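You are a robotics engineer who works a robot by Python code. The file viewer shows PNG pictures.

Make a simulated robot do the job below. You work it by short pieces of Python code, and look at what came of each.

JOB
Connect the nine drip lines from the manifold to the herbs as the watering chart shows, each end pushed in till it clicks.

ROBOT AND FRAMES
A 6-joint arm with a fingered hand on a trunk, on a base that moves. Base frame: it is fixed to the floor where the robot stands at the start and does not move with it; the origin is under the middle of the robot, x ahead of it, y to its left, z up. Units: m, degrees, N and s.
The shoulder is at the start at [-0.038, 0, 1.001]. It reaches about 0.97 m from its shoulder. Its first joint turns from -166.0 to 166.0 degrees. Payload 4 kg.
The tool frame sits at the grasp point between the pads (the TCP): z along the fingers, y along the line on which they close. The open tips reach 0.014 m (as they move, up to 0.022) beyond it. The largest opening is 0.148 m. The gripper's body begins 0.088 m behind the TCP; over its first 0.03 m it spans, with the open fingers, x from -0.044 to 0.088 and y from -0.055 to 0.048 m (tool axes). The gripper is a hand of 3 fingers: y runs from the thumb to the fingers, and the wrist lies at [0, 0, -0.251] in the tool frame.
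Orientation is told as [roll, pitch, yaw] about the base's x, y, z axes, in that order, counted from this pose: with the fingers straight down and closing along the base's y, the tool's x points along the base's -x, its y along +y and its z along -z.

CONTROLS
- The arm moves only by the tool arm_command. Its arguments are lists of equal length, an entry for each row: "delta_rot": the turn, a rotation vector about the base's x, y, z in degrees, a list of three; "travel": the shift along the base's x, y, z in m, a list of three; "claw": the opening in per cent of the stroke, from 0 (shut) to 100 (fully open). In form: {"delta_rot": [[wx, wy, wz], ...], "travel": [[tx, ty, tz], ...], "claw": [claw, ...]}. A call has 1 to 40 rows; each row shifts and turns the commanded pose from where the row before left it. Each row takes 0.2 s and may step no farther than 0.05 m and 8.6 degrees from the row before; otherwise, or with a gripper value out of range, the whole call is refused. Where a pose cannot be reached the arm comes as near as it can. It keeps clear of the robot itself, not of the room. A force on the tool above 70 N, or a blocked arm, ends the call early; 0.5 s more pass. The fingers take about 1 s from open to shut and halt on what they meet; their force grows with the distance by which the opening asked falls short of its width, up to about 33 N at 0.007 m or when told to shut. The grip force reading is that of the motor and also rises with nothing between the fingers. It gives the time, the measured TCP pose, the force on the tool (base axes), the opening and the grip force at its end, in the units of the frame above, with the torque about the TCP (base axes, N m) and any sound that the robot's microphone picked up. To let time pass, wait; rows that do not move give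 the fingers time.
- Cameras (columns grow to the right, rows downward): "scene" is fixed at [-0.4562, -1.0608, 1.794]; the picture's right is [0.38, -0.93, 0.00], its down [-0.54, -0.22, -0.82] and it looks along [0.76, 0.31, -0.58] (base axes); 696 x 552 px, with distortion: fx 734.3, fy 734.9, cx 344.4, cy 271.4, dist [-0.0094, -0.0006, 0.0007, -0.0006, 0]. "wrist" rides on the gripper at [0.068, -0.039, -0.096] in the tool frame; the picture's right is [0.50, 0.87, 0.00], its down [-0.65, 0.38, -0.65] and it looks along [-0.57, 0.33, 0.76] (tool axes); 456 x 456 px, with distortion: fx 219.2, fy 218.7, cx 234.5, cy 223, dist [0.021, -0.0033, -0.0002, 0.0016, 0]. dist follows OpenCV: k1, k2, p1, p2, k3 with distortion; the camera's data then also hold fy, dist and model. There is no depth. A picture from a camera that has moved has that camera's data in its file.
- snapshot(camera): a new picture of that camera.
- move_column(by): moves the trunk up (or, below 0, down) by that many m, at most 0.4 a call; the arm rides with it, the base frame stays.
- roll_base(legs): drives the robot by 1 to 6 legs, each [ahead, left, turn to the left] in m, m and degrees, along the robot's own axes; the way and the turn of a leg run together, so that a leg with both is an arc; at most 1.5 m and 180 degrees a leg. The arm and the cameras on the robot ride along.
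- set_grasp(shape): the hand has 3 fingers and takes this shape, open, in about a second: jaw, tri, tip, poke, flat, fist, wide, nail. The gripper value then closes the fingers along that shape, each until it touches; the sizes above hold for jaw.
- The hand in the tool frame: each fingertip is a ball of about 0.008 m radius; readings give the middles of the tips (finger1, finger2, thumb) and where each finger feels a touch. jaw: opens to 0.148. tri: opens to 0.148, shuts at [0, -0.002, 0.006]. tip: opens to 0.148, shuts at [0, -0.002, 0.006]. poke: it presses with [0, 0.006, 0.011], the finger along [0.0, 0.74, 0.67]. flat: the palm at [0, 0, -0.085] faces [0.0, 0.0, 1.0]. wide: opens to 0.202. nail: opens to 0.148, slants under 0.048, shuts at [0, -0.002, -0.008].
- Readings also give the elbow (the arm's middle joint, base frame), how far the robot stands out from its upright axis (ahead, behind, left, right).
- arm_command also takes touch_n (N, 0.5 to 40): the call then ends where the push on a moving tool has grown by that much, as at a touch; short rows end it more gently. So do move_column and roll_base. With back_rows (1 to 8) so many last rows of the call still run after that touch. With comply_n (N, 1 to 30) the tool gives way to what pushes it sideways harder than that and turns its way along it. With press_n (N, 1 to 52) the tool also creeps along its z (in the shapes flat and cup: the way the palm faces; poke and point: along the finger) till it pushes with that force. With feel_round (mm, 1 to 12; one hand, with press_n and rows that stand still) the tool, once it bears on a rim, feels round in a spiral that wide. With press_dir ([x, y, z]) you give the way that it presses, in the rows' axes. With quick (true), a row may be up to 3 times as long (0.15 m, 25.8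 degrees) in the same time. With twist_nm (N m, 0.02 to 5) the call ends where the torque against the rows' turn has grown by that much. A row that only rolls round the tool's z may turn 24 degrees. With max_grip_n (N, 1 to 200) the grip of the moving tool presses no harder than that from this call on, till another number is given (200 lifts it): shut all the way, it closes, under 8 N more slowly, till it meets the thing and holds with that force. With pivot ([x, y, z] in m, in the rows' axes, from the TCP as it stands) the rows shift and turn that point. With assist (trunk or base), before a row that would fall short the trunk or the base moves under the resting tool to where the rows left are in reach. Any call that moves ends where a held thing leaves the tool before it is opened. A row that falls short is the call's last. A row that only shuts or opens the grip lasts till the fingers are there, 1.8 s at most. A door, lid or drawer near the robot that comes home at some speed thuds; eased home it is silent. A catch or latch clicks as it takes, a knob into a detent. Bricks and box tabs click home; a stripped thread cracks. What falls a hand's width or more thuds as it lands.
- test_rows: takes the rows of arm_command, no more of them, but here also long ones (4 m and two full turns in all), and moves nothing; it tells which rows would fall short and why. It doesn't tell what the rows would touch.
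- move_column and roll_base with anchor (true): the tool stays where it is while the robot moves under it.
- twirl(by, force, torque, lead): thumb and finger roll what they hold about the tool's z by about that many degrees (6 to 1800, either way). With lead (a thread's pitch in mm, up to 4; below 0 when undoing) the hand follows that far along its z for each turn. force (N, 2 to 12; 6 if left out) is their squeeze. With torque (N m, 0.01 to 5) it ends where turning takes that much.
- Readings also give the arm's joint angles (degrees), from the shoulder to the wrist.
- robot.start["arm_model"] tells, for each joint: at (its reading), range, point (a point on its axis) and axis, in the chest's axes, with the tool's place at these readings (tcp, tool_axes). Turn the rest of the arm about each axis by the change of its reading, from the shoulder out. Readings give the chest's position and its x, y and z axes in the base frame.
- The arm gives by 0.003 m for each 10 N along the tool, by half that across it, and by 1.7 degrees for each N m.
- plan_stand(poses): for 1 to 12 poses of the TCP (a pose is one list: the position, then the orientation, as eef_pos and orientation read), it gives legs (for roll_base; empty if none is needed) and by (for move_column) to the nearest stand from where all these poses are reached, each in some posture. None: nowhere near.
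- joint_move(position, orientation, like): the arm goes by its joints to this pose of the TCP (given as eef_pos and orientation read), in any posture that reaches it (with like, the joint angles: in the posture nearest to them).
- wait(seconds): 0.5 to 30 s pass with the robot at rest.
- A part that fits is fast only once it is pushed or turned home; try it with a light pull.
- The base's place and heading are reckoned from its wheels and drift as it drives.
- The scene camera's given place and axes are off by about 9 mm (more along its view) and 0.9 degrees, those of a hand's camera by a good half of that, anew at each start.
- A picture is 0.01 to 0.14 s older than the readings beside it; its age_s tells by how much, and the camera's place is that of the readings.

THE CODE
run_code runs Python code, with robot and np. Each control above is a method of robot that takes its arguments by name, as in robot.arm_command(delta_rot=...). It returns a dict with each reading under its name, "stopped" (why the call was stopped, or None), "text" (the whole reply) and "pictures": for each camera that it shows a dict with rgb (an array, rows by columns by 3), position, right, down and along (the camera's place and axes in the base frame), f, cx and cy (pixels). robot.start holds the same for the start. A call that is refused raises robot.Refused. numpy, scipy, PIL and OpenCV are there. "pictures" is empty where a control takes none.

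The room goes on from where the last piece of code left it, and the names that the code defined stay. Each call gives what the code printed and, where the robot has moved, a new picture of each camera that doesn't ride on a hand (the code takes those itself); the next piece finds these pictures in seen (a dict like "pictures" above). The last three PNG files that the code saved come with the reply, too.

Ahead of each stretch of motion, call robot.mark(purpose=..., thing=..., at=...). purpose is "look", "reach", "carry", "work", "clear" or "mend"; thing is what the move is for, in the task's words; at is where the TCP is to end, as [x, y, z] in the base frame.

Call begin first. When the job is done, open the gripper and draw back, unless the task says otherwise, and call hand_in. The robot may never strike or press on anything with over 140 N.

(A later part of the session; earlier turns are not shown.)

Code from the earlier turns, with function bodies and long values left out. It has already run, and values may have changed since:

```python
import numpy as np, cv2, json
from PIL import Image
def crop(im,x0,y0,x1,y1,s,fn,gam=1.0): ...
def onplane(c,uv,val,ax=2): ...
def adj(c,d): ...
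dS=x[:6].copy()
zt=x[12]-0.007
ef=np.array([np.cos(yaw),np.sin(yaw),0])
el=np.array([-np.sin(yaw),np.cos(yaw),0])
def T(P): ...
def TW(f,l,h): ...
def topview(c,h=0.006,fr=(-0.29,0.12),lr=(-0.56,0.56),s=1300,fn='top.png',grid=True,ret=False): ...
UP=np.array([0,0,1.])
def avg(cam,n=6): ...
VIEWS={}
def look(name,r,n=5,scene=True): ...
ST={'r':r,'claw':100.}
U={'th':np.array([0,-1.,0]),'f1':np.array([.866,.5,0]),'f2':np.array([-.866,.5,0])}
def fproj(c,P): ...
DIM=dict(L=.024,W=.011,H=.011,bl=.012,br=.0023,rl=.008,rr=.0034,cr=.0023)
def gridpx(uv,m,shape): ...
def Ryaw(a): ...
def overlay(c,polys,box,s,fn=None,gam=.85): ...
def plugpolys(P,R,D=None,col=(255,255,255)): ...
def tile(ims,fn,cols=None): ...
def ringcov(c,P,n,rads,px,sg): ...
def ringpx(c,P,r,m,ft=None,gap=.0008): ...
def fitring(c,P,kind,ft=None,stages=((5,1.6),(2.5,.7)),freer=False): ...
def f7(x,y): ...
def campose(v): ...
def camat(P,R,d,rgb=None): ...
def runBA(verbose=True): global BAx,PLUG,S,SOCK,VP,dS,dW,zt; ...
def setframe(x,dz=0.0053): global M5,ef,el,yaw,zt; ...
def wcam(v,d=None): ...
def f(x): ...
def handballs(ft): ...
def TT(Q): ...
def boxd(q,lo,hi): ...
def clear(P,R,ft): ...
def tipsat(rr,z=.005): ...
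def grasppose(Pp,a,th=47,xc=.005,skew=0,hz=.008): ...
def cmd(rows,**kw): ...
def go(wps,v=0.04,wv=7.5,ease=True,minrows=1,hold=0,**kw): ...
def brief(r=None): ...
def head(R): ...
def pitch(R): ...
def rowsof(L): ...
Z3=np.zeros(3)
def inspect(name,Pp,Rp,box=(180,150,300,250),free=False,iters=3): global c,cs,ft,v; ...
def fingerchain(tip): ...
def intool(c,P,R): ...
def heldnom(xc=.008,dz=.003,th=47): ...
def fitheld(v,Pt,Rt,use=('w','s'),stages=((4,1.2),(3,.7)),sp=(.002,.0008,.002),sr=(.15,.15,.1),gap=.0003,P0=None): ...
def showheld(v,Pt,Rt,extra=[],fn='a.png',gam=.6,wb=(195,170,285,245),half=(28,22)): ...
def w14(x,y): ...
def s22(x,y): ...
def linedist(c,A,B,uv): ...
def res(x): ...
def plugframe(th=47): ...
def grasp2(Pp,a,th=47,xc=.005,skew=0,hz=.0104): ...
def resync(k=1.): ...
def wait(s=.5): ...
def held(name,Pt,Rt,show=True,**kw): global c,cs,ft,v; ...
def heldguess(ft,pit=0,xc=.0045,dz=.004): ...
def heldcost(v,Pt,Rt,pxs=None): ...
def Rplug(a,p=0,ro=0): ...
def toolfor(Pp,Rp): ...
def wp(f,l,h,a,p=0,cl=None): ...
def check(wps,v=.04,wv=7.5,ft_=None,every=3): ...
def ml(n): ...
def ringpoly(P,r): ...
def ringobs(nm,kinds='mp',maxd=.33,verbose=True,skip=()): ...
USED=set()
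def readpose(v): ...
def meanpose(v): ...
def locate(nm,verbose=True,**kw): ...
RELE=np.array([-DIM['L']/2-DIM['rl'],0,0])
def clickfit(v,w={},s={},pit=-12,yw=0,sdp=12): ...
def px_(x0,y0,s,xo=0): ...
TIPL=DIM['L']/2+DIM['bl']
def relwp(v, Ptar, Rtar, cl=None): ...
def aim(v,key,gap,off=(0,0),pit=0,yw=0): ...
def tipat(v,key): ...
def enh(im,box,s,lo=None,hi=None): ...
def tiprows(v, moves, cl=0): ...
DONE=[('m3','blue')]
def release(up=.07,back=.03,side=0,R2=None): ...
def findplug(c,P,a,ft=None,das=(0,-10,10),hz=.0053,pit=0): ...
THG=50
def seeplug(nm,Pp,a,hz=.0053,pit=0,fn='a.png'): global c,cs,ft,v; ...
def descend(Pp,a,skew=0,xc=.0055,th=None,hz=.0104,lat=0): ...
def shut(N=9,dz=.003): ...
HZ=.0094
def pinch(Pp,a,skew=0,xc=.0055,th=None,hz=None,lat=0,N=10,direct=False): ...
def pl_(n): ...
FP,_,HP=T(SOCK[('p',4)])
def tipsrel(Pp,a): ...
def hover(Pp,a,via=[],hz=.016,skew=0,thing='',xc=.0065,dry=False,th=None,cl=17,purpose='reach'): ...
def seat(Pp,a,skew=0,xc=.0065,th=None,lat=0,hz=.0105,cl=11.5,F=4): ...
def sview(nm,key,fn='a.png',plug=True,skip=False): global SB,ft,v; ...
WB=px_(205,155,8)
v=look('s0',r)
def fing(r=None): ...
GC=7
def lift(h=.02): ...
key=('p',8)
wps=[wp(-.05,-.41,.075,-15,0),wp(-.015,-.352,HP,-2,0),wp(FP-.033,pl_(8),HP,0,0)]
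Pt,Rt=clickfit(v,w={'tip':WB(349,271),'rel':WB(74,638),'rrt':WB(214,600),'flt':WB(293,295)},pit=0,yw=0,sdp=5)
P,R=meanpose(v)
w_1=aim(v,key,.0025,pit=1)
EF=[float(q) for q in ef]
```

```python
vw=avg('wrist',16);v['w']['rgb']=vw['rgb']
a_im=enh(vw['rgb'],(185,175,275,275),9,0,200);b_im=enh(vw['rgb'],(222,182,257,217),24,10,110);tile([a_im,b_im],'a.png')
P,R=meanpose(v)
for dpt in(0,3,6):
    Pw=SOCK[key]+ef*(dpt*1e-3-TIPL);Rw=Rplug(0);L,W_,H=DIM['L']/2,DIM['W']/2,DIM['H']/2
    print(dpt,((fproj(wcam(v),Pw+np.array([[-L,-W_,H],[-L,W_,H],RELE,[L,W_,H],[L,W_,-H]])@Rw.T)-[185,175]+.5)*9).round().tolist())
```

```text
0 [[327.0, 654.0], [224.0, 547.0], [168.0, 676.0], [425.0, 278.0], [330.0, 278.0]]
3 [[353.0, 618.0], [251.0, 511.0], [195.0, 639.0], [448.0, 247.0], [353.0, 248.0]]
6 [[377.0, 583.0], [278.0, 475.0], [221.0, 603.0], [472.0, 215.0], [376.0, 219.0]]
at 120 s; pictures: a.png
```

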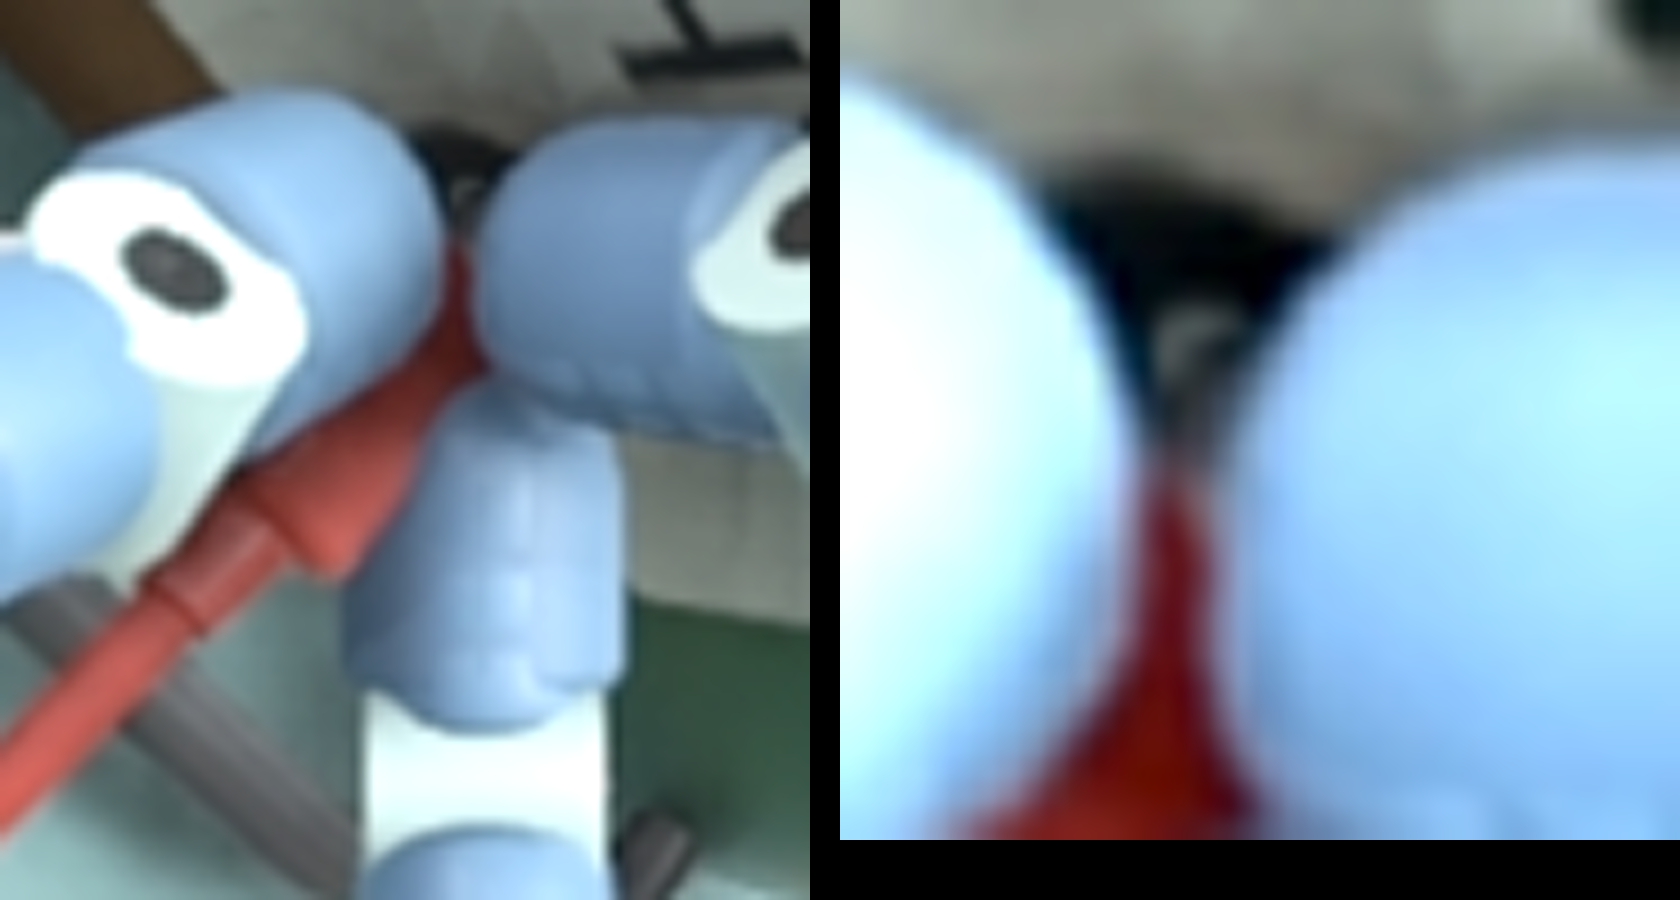

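```python
resync()
def pinchpose(key,depth,xc=.005,dz=.003,th=60,rr=.014,lat=0):
    R=Rplug(0)@plugframe(th).T;Q=SOCK[key]-ef*(DIM['bl']+DIM['L']-depth-xc)+UP*dz+el*lat
    return Q-R@(-U['f1']*rr/2+[0,0,.0055]),R
robot.mark(purpose='mend',thing='red drip line into THYME',at=list(pinchpose(key,.0045)[0]))
r=cmd(rowsof([(Z3,14.5),(Z3,14.5)]))
w_=relwp(v,*pinchpose(key,.0045,dz=.0035,lat=.0005),14.5)
r=go([w_],v=.006,wv=5,hold=1);brief();fing()
v=look('k4',r);locate('k4',verbose=False);P,R=meanpose(v)
Pw=SOCK[key]+ef*(.0045-TIPL);Pt,Rt=R.T@(Pw-P),R.T@Rplug(0)
overlay(wcam(v),plugpolys(Pw,Rplug(0))+[(ringpoly(SOCK[key],.0088),(255,255,0),'line')],(185,155,295,265),8,'a.png',.6);print(((np.array(r['fingertips'])-Pt)@Rt*1e3).round(1))
```

```text
t 123.0 T [ 0.0252 -0.3394  0.118 ] err mm [-0.5 -0.7 -1.8] F(f,l,z) [ 0.4 -0.4  0.1] open 0.0207 grip 0.0 stop None
   fingertips: [[0.0159, 0.0082, 0.0055], [-0.0157, 0.0081, 0.0055], [-0.0004, -0.0176, 0.0051]] | joint angles: [39.4, 52.5, 0.0, 93.6, -59.3, -43.1, 92.8]
   r [17.9 17.7 17.6] z [5.5 5.5 5.1] AB 29.9 heights [130.7 106.7 107.8]
located by 1 rings: shift [-0.3  0.7 -0.2] sd [1.1 0.2 1.1] rot [-0.    0.    0.01] res 0.0
[[  5.6   0.9  23.9]
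 [ -8.1 -14.5  -0.1]
 [ -8.3  15.4   1. ]]
at 123 s; pictures: scene, a.png
```

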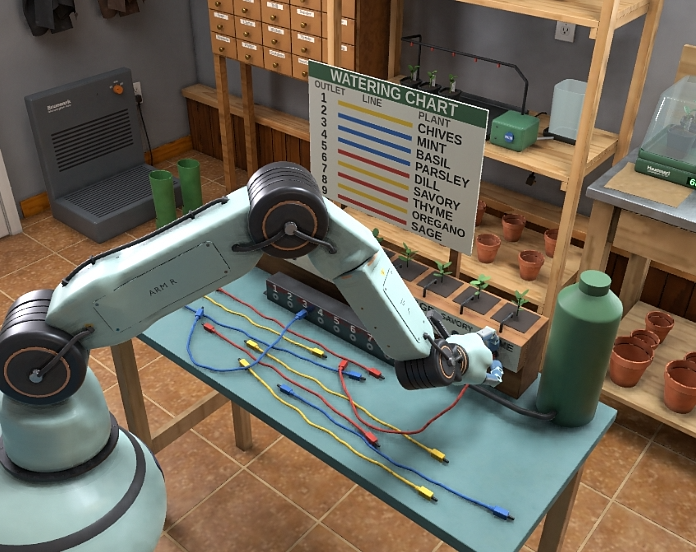

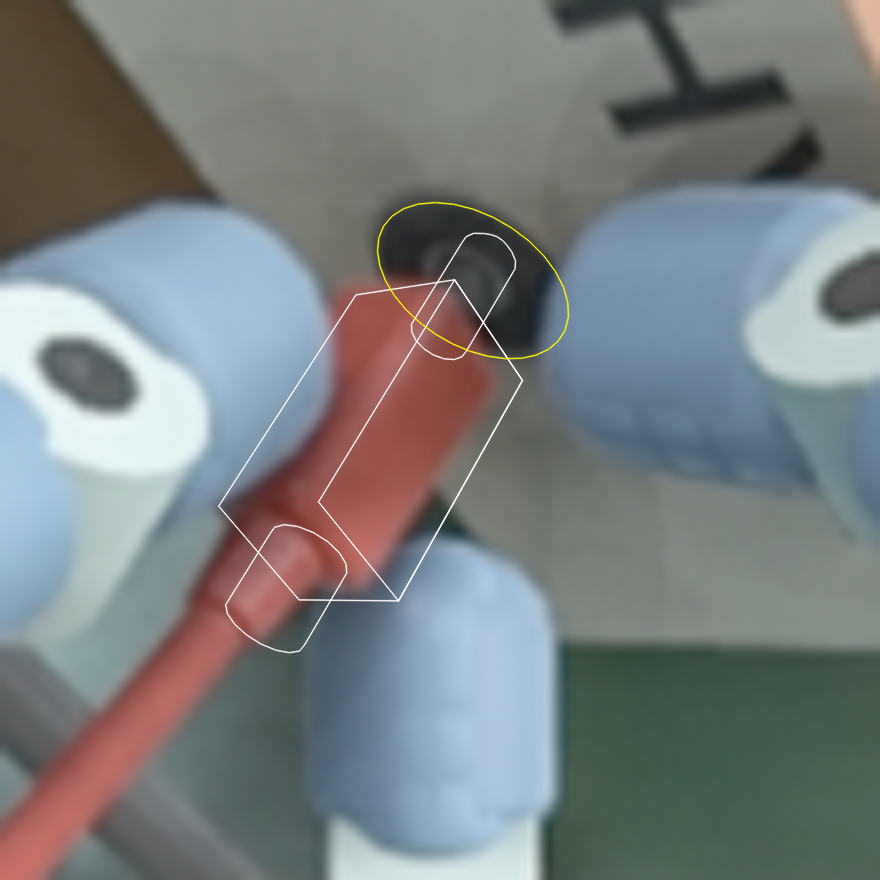

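```python
robot.mark(purpose='work',thing='red drip line into THYME',at=list(ST['cmd'][0]+ef*.008))
r=cmd(rowsof([(Z3,10),(Z3,5),(Z3,5)]),max_grip_n=20);brief();fing()
r=cmd(rowsof([(ef*.003,5)]*5),touch_n=15);brief();fing()
v=look('k5',r);locate('k5',verbose=False,skip=(key,));Pw=SOCK[key]+ef*(.011-TIPL)
overlay(wcam(v),plugpolys(Pw,Rplug(0))+[(ringpoly(SOCK[key],.0088),(255,255,0),'line')],(185,155,295,265),8,'a.png',.6)
```

```text
t 124.4 T [ 0.025  -0.3395  0.1184] err mm [-0.7 -0.7 -1.4] F(f,l,z) [-0.2 -0.3  0.4] open 0.0156 grip 13.9 stop None
   fingertips: [[0.0026, 0.0014, -0.0015], [-0.0087, 0.0075, 0.0037], [-0.0003, -0.0142, 0.0041]] | touch: [[-0.0034, 0.0033, 0.0071], [-0.0059, 0.0031, 0.0038], [-0.0026, -0.0091, 0.0039]] | joint angles: [39.4, 52.5, 0.0, 93.7, -59.3, -43.1, 92.8]
   r [ 3.  11.5 14.2] z [-1.5  3.7  4.1] AB 23.3 heights [121.7 113.1 110.2]
t 125.7 T [ 0.0338 -0.339   0.1212] err mm [-6.5  1.6  1.4] F(f,l,z) [-14.3   1.4   2. ] open 0.0156 grip 19.5 stop None
   fingertips: [[0.0007, 0.0001, -0.0022], [-0.0107, 0.0069, 0.0038], [-0.0003, -0.0142, 0.0041]] | touch: [[-0.0044, 0.0004, 0.006], [-0.0064, 0.0026, 0.0045], [-0.002, -0.0091, 0.0052]] | joint angles: [38.7, 53.1, 0.0, 91.6, -60.2, -41.8, 94.7] | heard: snap
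   r [ 0.7 12.7 14.2] z [-2.2  3.8  4.1] AB 23.5 heights [122.9 114.1 113. ]
located by 1 rings: shift [0.  0.6 0.1] sd [1.  0.2 1.1] rot [ 0. -0.  0.] res 0.0
at 126 s; pictures: scene, a.png
```

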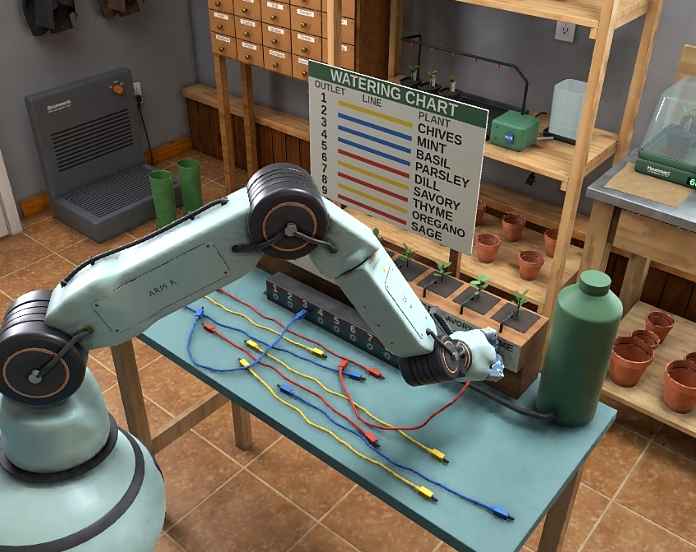

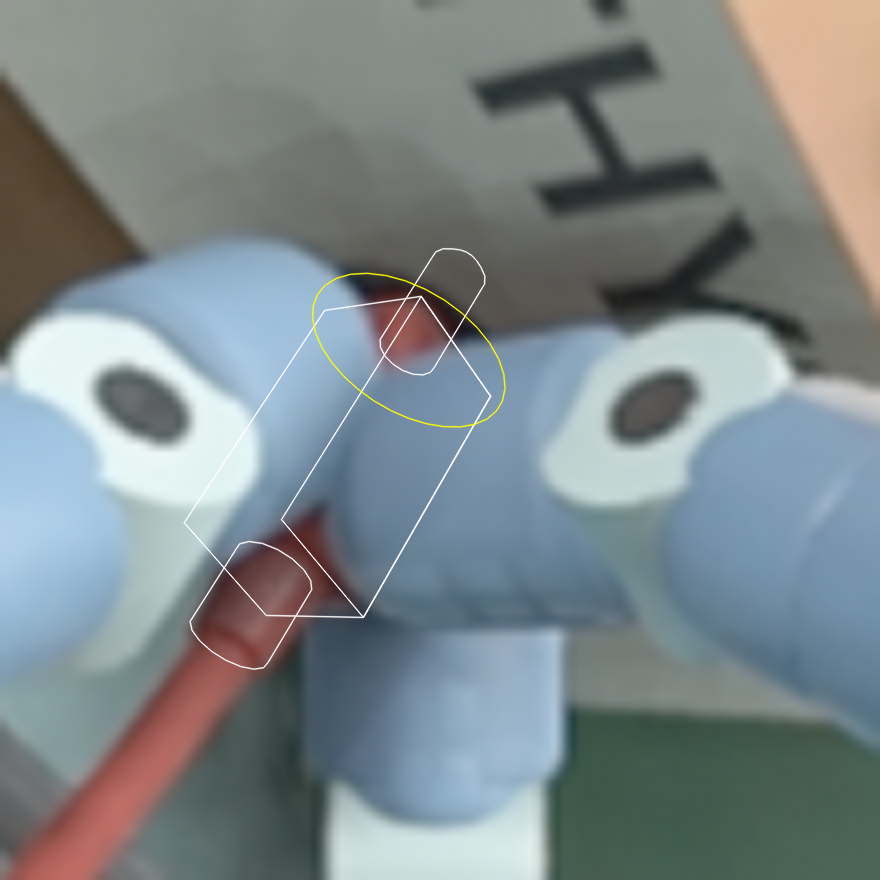

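```python
USED.add(key);DONE.append(('THYME','red'))
cs=adj(avg('scene',8),dS);Pp,a,e=findplug(cs,TW(-.063,-.072,0),10,das=(0,-15,15));print(T(Pp),a,e)
u=fproj(cs,Pp)[0].astype(int);overlay(cs,plugpolys(Pp,Rplug(a))[:1],(u[0]-45,u[1]-30,u[0]+55,u[1]+45),10,'b.png')
def letgo(thing,back=.005):
    robot.mark(purpose='clear',thing=thing,at=list(ST['cmd'][0]-ef*.03+UP*.02))
    return cmd(rowsof([(-ef*back,ST['claw']),(Z3,17),(Z3,17)]))
r=letgo('red drip line');Pc,Rc_=ST['cmd']
Pg,Rg=grasp2(Pp,a,THG,.0065,0,HZ)
wps=[(Pc-ef*.02+UP*.018,Rc_,17),(Pc-ef*.055+UP*.03+el*.06,Rplug(0)@plugframe(54).T,17),(Pg+UP*.085-el*.03,Rg,17),(Pg+UP*.03,Rg,17)]
check(wps,ft_=tipsat(.021));robot.mark(purpose='reach',thing='red drip line',at=list(Pg));r=go(wps);brief()
Pp,a=seeplug('t1',Pp,a);resync();tipsrel(Pp,a);crop(v['w']['rgb'],110,90,350,330,4,'w.png',.8)
```

```text
[-0.0622 -0.0722  0.0053] 14.360979273556566 18.885763652647093
rows 11 min [ 19.  36.   0.  95. -60. -49.  66.] max [ 40.  51.   0. 126. -37. -38.  94.] step 7.0 ikerr 0.0000 {'planter': (5.7, 'f12', 1), 'plants': (13.9, 'f12', 1)}
t 130.0 T [-0.0628 -0.0745  0.0505] err mm [ 2.6 -1.8  0.5] F(f,l,z) [ 0.3 -0.  -0.7] open 0.0252 grip 0.1 stop None
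   fingertips: [[0.0179, 0.01, 0.0062], [-0.0181, 0.0093, 0.0061], [0.001, -0.0206, 0.0063]] | joint angles: [19.4, 46.7, 0.0, 124.7, -37.5, -48.4, 66.0]
plug [-0.065  -0.0746  0.0053] head 27.7 e 11.7 shift [-2.8 -2.4  0. ]
tips rel plug [[19.2, -5.0, 56.2], [-4.5, -16.7, 31.8], [4.9, 17.5, 33.6]]
at 130 s; pictures: scene, b.png, a.png, w.png
```

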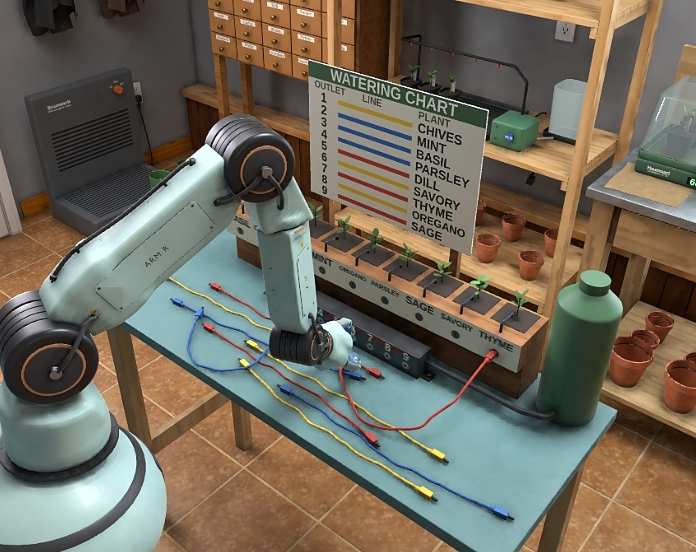

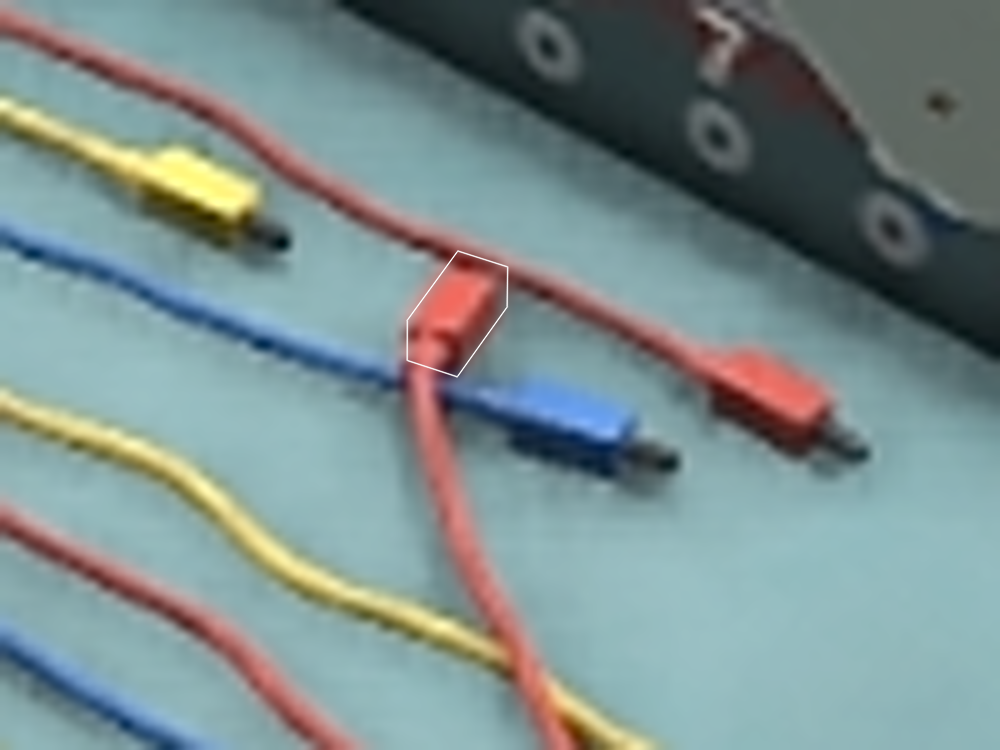

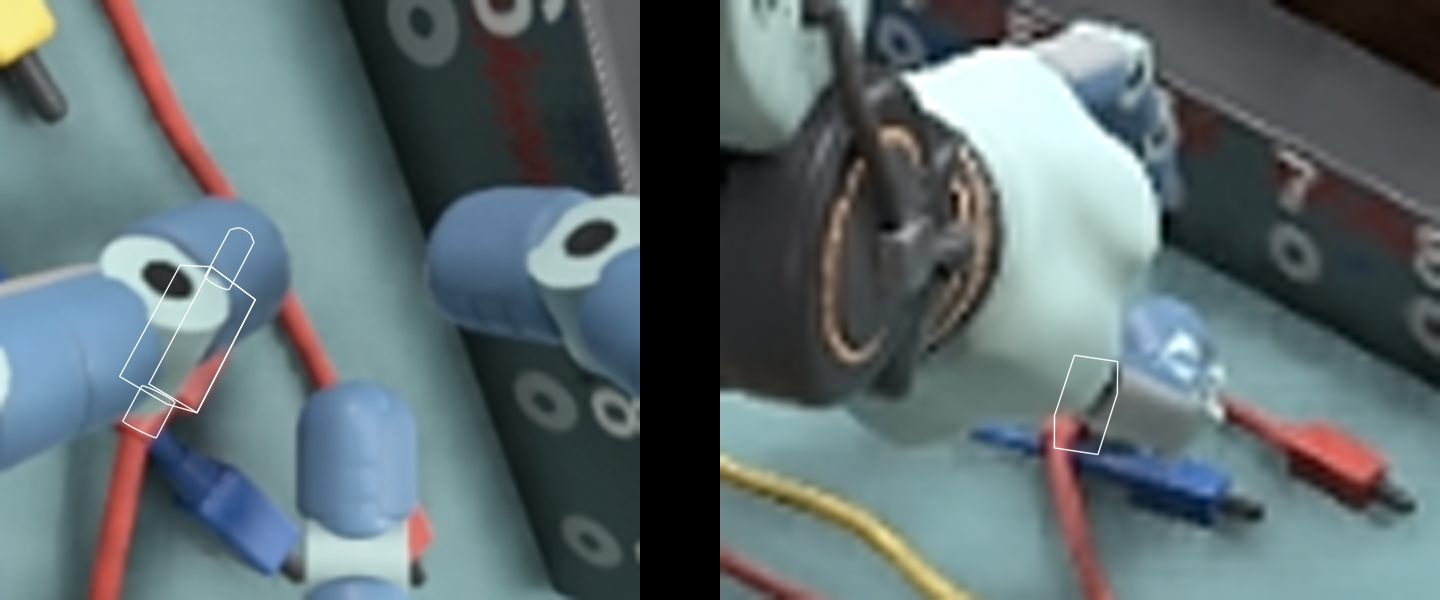

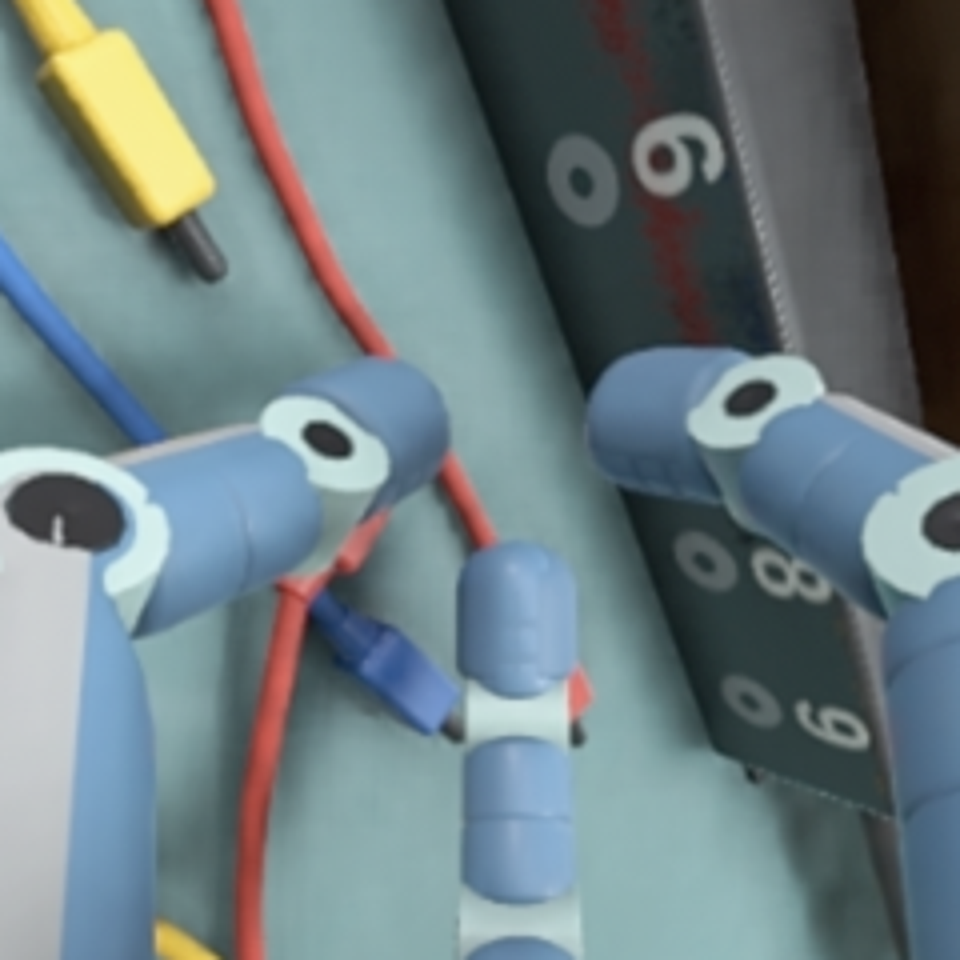

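```python
import inspect
print(WB(0,0),WB(720,0),SB(0,0))
```

```text
(204.5625, 154.5625) (294.5625, 154.5625) (np.float64(429.53125), np.float64(330.53125))
at 130 s; pictures: none, as the robot has not moved
```

```python
v=look('t1b',ST['r']);c=wcam(v);cs=adj(v['s'],dS)
Image.fromarray(cv2.resize(v['w']['rgb'],None,fx=2,fy=2,interpolation=cv2.INTER_CUBIC)).save('w.png')
Image.fromarray(cv2.resize(v['s']['rgb'],None,fx=2,fy=2,interpolation=cv2.INTER_CUBIC)).save('s.png')
topview(cs,fn='top.png')
brief()
```

```text
t 130.0 T [-0.0628 -0.0745  0.0505] err mm [ 0.2 -0.   0.7] F(f,l,z) [ 0.3 -0.  -0.7] open 0.0252 grip 0.1 stop None
   fingertips: [[0.0179, 0.01, 0.0062], [-0.0181, 0.0093, 0.0061], [0.001, -0.0206, 0.0063]] | joint angles: [19.4, 46.7, 0.0, 124.7, -37.5, -48.4, 66.0]
at 130 s; pictures: w.png, s.png, top.png
```

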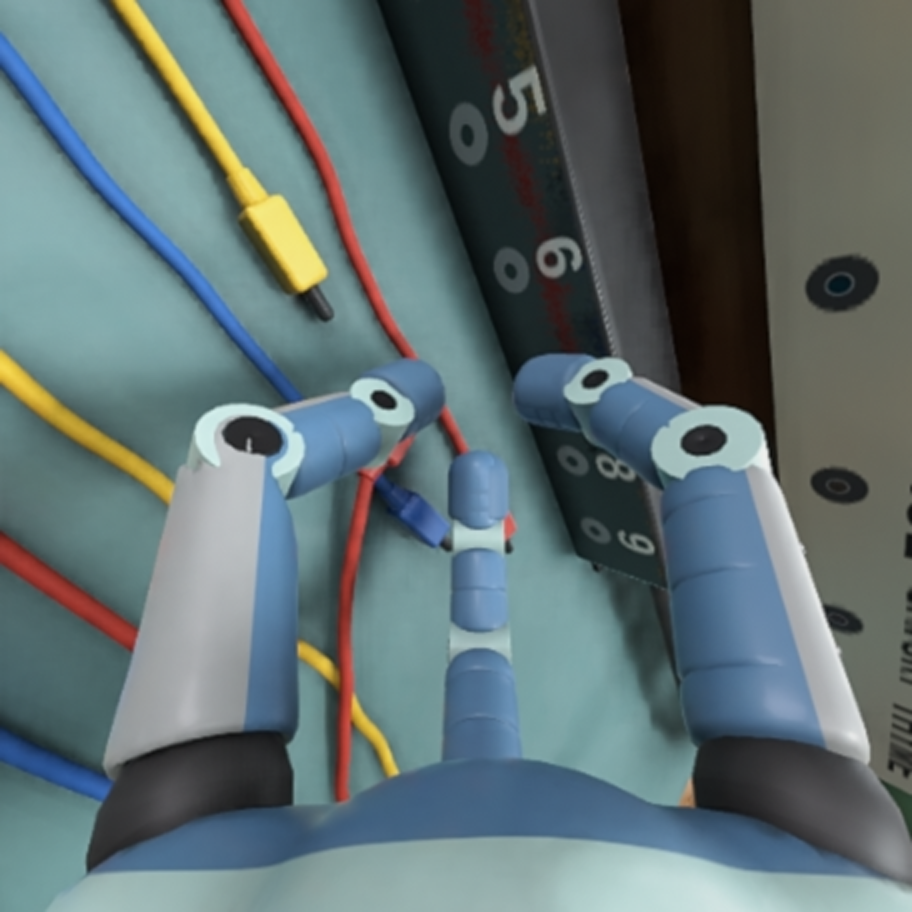

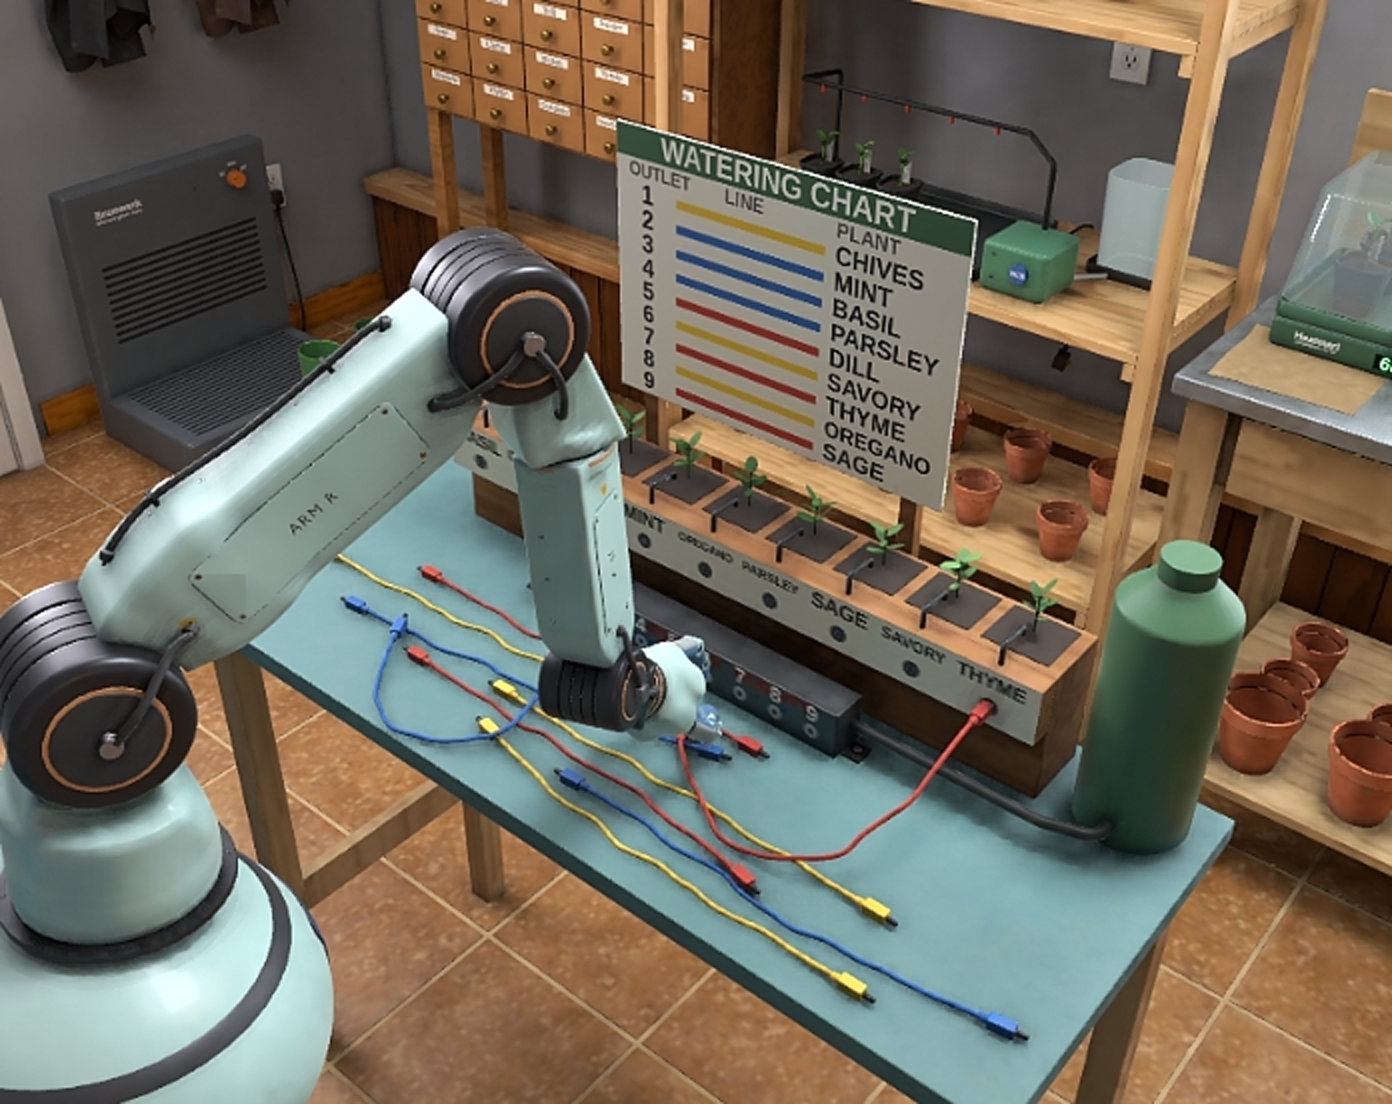

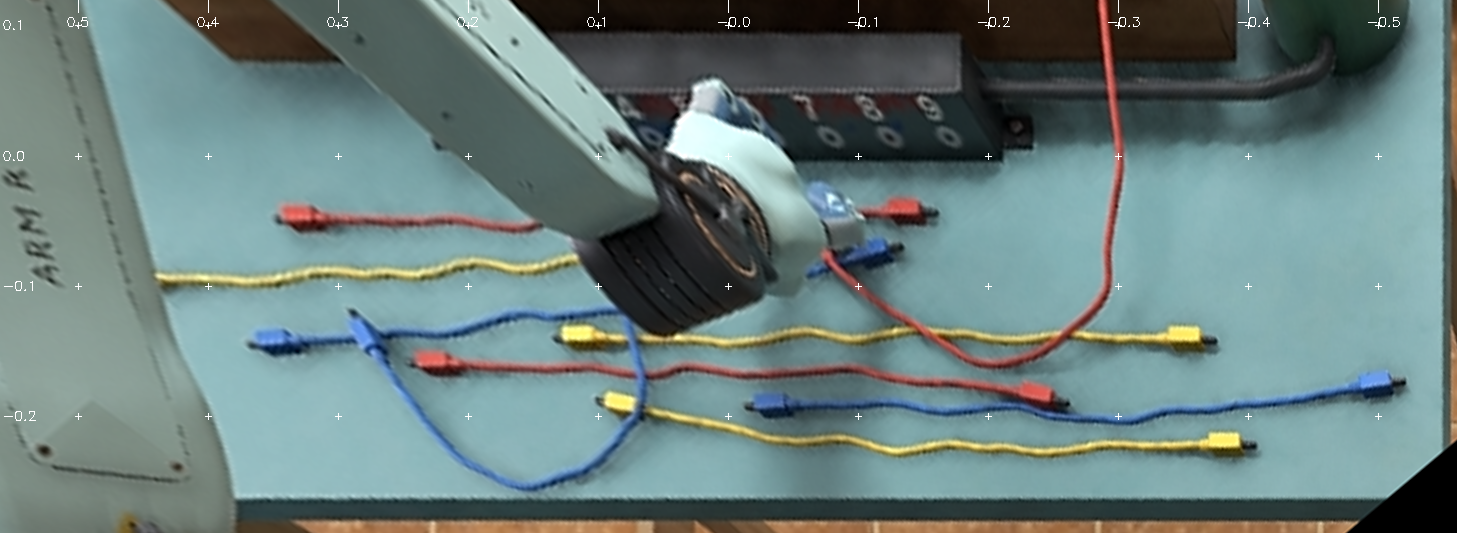

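```python
Pp=TW(-.0622,-.0722,.006);a=14
Pg,Rg=grasp2(Pp,a,THG,.0065,0,HZ)
robot.mark(purpose='reach',thing='loose end of the red THYME line',at=list(Pg))
r=go([(Pg+UP*.014,Rg,17)],v=.01);brief()
Pp,a=seeplug('t2',Pp,a,hz=.0065,pit=-6);q=tipsrel(Pp,a)
Image.fromarray(cv2.resize(v['w']['rgb'],None,fx=2,fy=2,interpolation=cv2.INTER_CUBIC)).save('w.png')
```

```text
t 131.1 T [-0.0675 -0.0724  0.0346] err mm [-1.2  1.6  0.6] F(f,l,z) [-0.1  0.2  0.5] open 0.0252 grip 0.1 stop None
   fingertips: [[0.0179, 0.01, 0.0062], [-0.0181, 0.0093, 0.0061], [0.001, -0.0206, 0.0063]] | joint angles: [19.2, 49.1, 0.0, 124.5, -35.7, -50.1, 64.3]
plug [-0.0668 -0.0742  0.0065] head 23.9 e 13.5 shift [-4.6 -2.   0.5]
tips rel plug [[17.1, -1.6, 39.7], [-6.0, -14.6, 15.3], [1.5, 20.1, 17.0]]
at 131 s; pictures: scene, a.png, w.png
```

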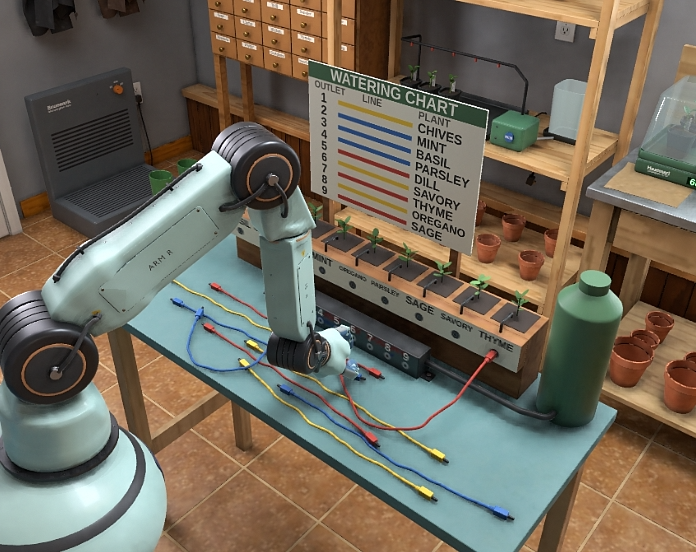

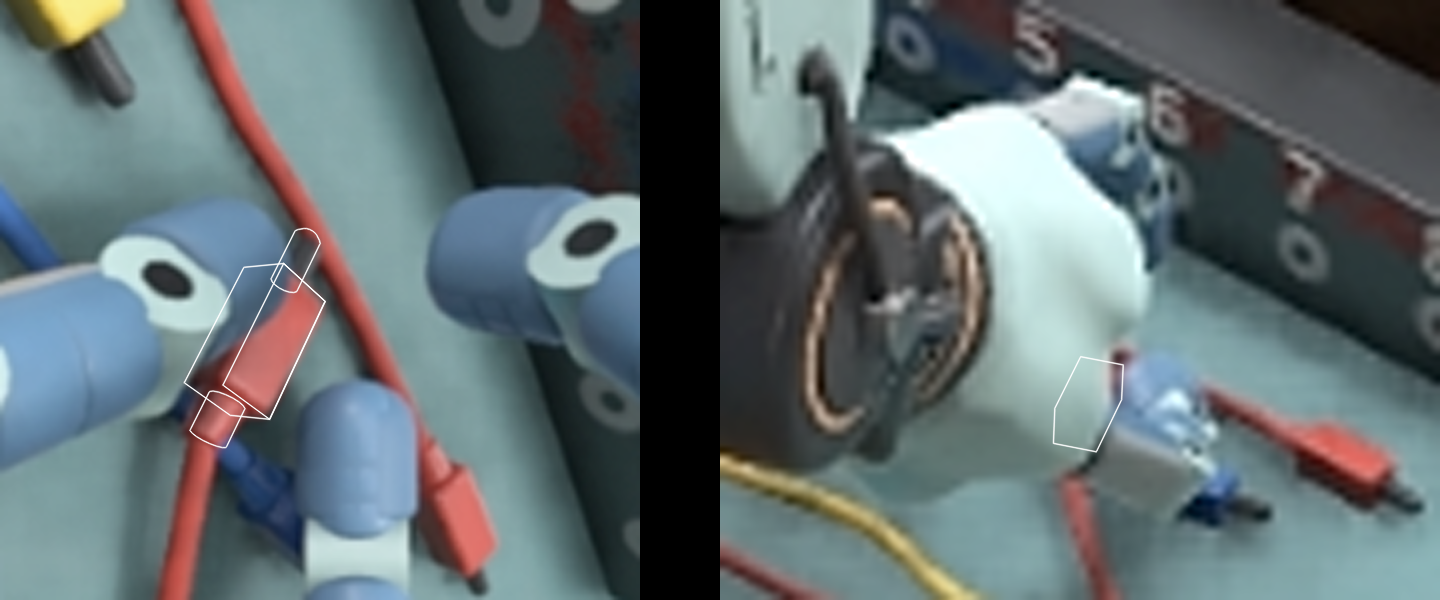

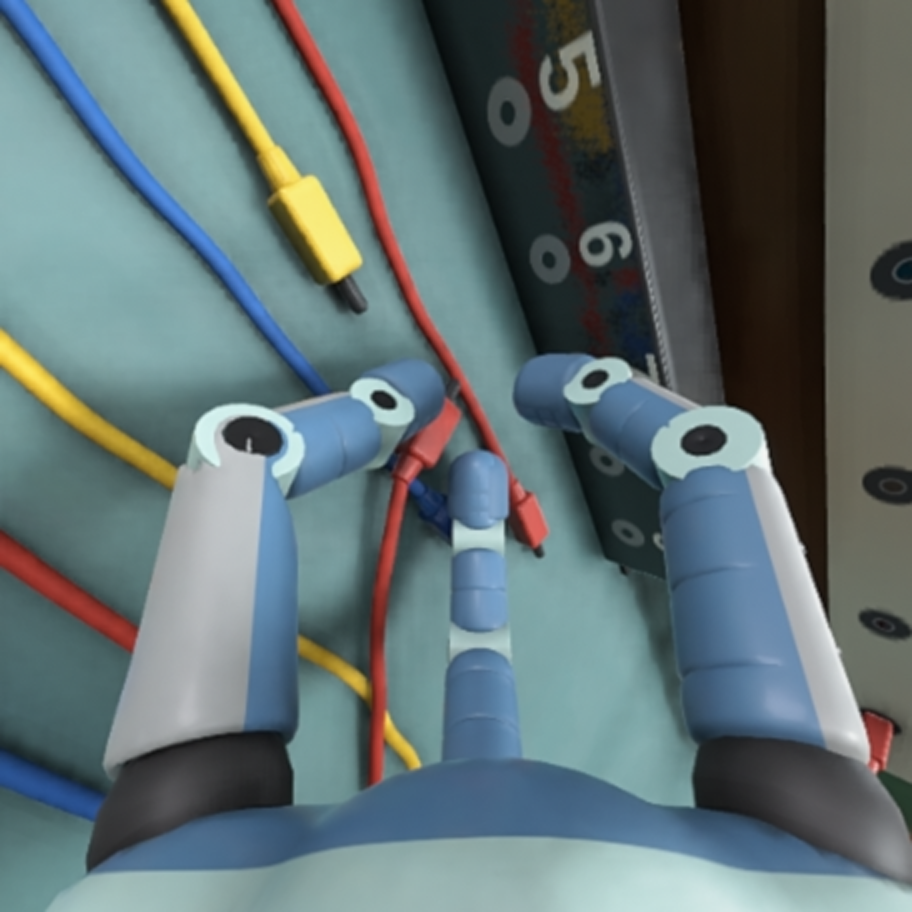

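```python
B4=px_(150,130,4)
rel=lambda Q:((Q-Pp)@Rplug(a)*1e3).round(1)
for nm,u,h in[('blue cable left',(50,255),.0023),('blue at plug',(182,408),.0023),('blue right',(228,455),.004),('relief start',(238,466),.0053),('relief end',(272,500),.0053),('red cable at barb',(320,235),.0023),('red cable r',(400,390),.0023),('Y barb',(125,98),.0053)]:
    Q=onplane(c,B4(*u),zt+h);print(nm,T(Q),rel(Q))
tile([enh(v['w']['rgb'],(180,175,260,270),8,hi=200),enh(VIEWS['t1b']['w']['rgb'],(160,190,240,285),8,hi=200)],'a.png')
print(list(VIEWS)[-12:])
```

```text
blue cable left [-0.0888 -0.045   0.0023] [-8.3 35.7 -4.2]
blue at plug [-0.0828 -0.0777  0.0023] [-15.9   3.3  -4.2]
blue right [-0.0804 -0.0893  0.004 ] [-18.5  -8.3  -2.5]
relief start [-0.0803 -0.0915  0.0053] [-19.3 -10.4  -1.2]
relief end [-0.0777 -0.1016  0.0053] [-21.  -20.6  -1.2]
red cable at barb [-0.0427 -0.0673  0.0023] [24.8 -3.4 -4.2]
red cable r [-0.0397 -0.1049  0.0023] [ 12.4 -39.1  -4.2]
Y barb [-0.0677 -0.0305  0.0053] [16.9 40.3 -1.2]
['s0', 's1', 's2', 's3', 'k1', 'k2', 'k3', 'k4', 'k5', 't1', 't1b', 't2']
at 131 s; pictures: a.png
```

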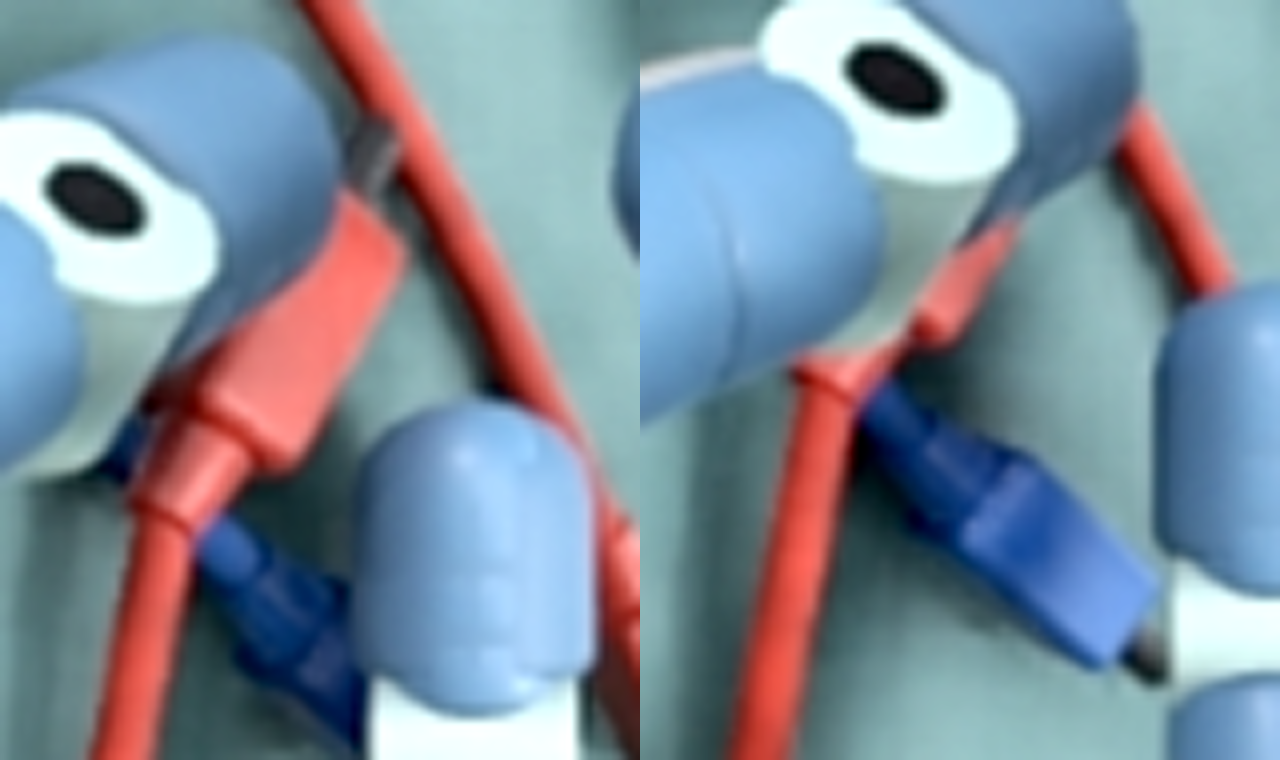

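```python
a=23;resync()
r=seat(Pp,a,xc=.007,cl=10.5);fing()
v=look('t3',ST['r']);c=wcam(v);q=tipsrel(Pp,a)
overlay(c,plugpolys(Pp,Rplug(a,-6)),(170,150,300,270),6,'a.png')
```

```text
t 134.4 T [-0.0708 -0.076   0.0261] err mm [0. 0. 0.] F(f,l,z) [ 0.2 -0.2  5. ] open 0.0156 grip 0.0 stop stopped in row 3: the held thing left the tool; the commanded pose is now the measured one
   fingertips: [[0.0131, 0.0078, 0.0053], [-0.0098, 0.01, 0.0048], [-0.001, -0.0161, 0.0056]] | touch: [-, [-0.0307, 0.0151, -0.0047], -] | joint angles: [22.9, 51.3, 0.0, 120.4, -49.8, -49.6, 65.7] | stopped in row 3: the held thing left the tool; the commanded pose is now the measured one
   r [15.2 14.  16.1] z [5.3 4.8 5.6] AB 27.6 heights [34.4 20.2 15.8]
tips rel plug [[10.9, -0.4, 27.8], [-1.5, -13.7, 13.7], [-4.5, 13.3, 9.2]]
at 135 s; pictures: scene, a.png
```

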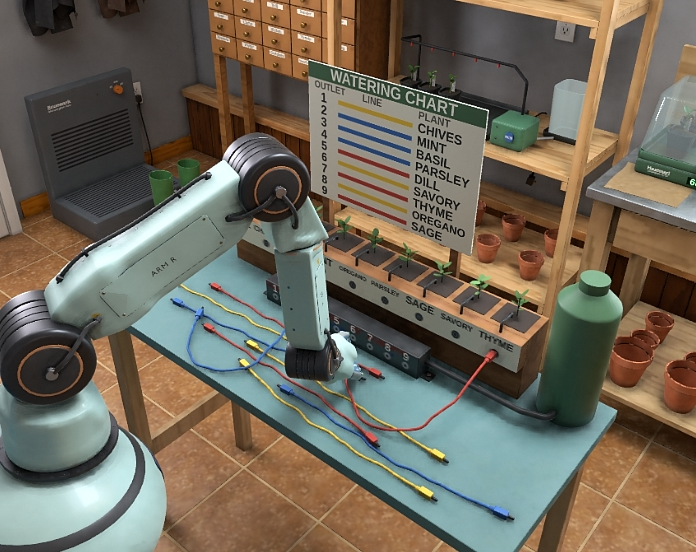

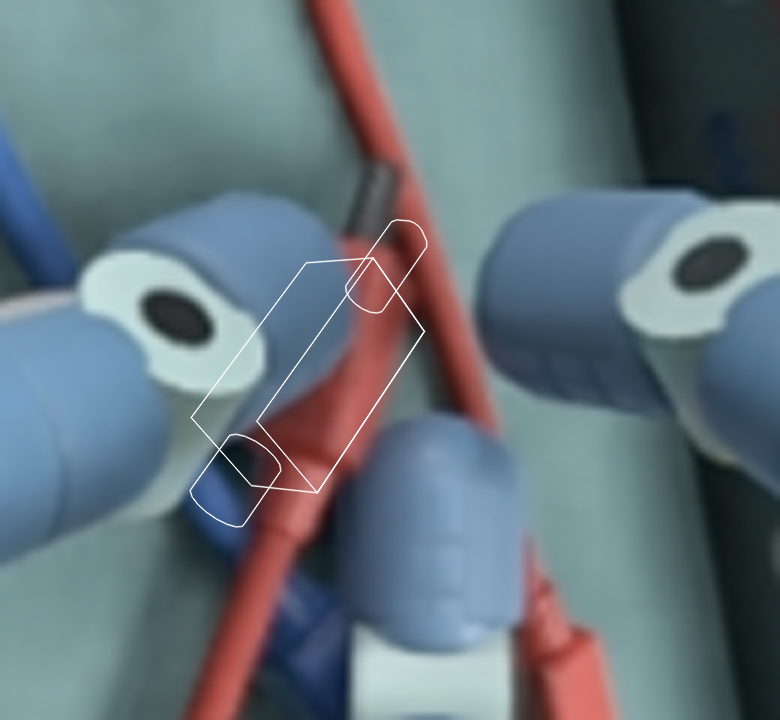

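```python
P,R=meanpose(v);print('touch at',T(P+R@np.array([-.0307,.0151,-.0047])),rel(P+R@np.array([-.0307,.0151,-.0047])))
cs=adj(v['s'],dS);u=fproj(cs,Pp)[0].astype(int)
tile([enh(v['w']['rgb'],(170,160,280,290),6,hi=200),enh(v['s']['rgb'],(u[0]-25,u[1]-25,u[0]+40,u[1]+30),12,hi=220)],'a.png')
for i in range(3):
    print([rel(P+R@p).tolist() for p in fingerchain(v['r']['fingertips'][i])])
```

```text
touch at [-0.0729 -0.1078  0.0142] [-18.7 -28.6   7.7]
[[-51.0, -1.4, 105.4], [-1.9, -1.2, 81.2], [6.3, -0.7, 49.8], [11.2, -0.4, 26.3]]
[[-79.0, -34.7, 71.7], [-40.0, -46.4, 35.0], [-16.9, -27.7, 21.8], [-0.5, -12.7, 13.1]]
[[-86.0, 28.4, 64.0], [-50.0, 39.9, 24.3], [-23.1, 24.6, 15.0], [-3.2, 12.6, 8.8]]
at 135 s; pictures: a.png
```

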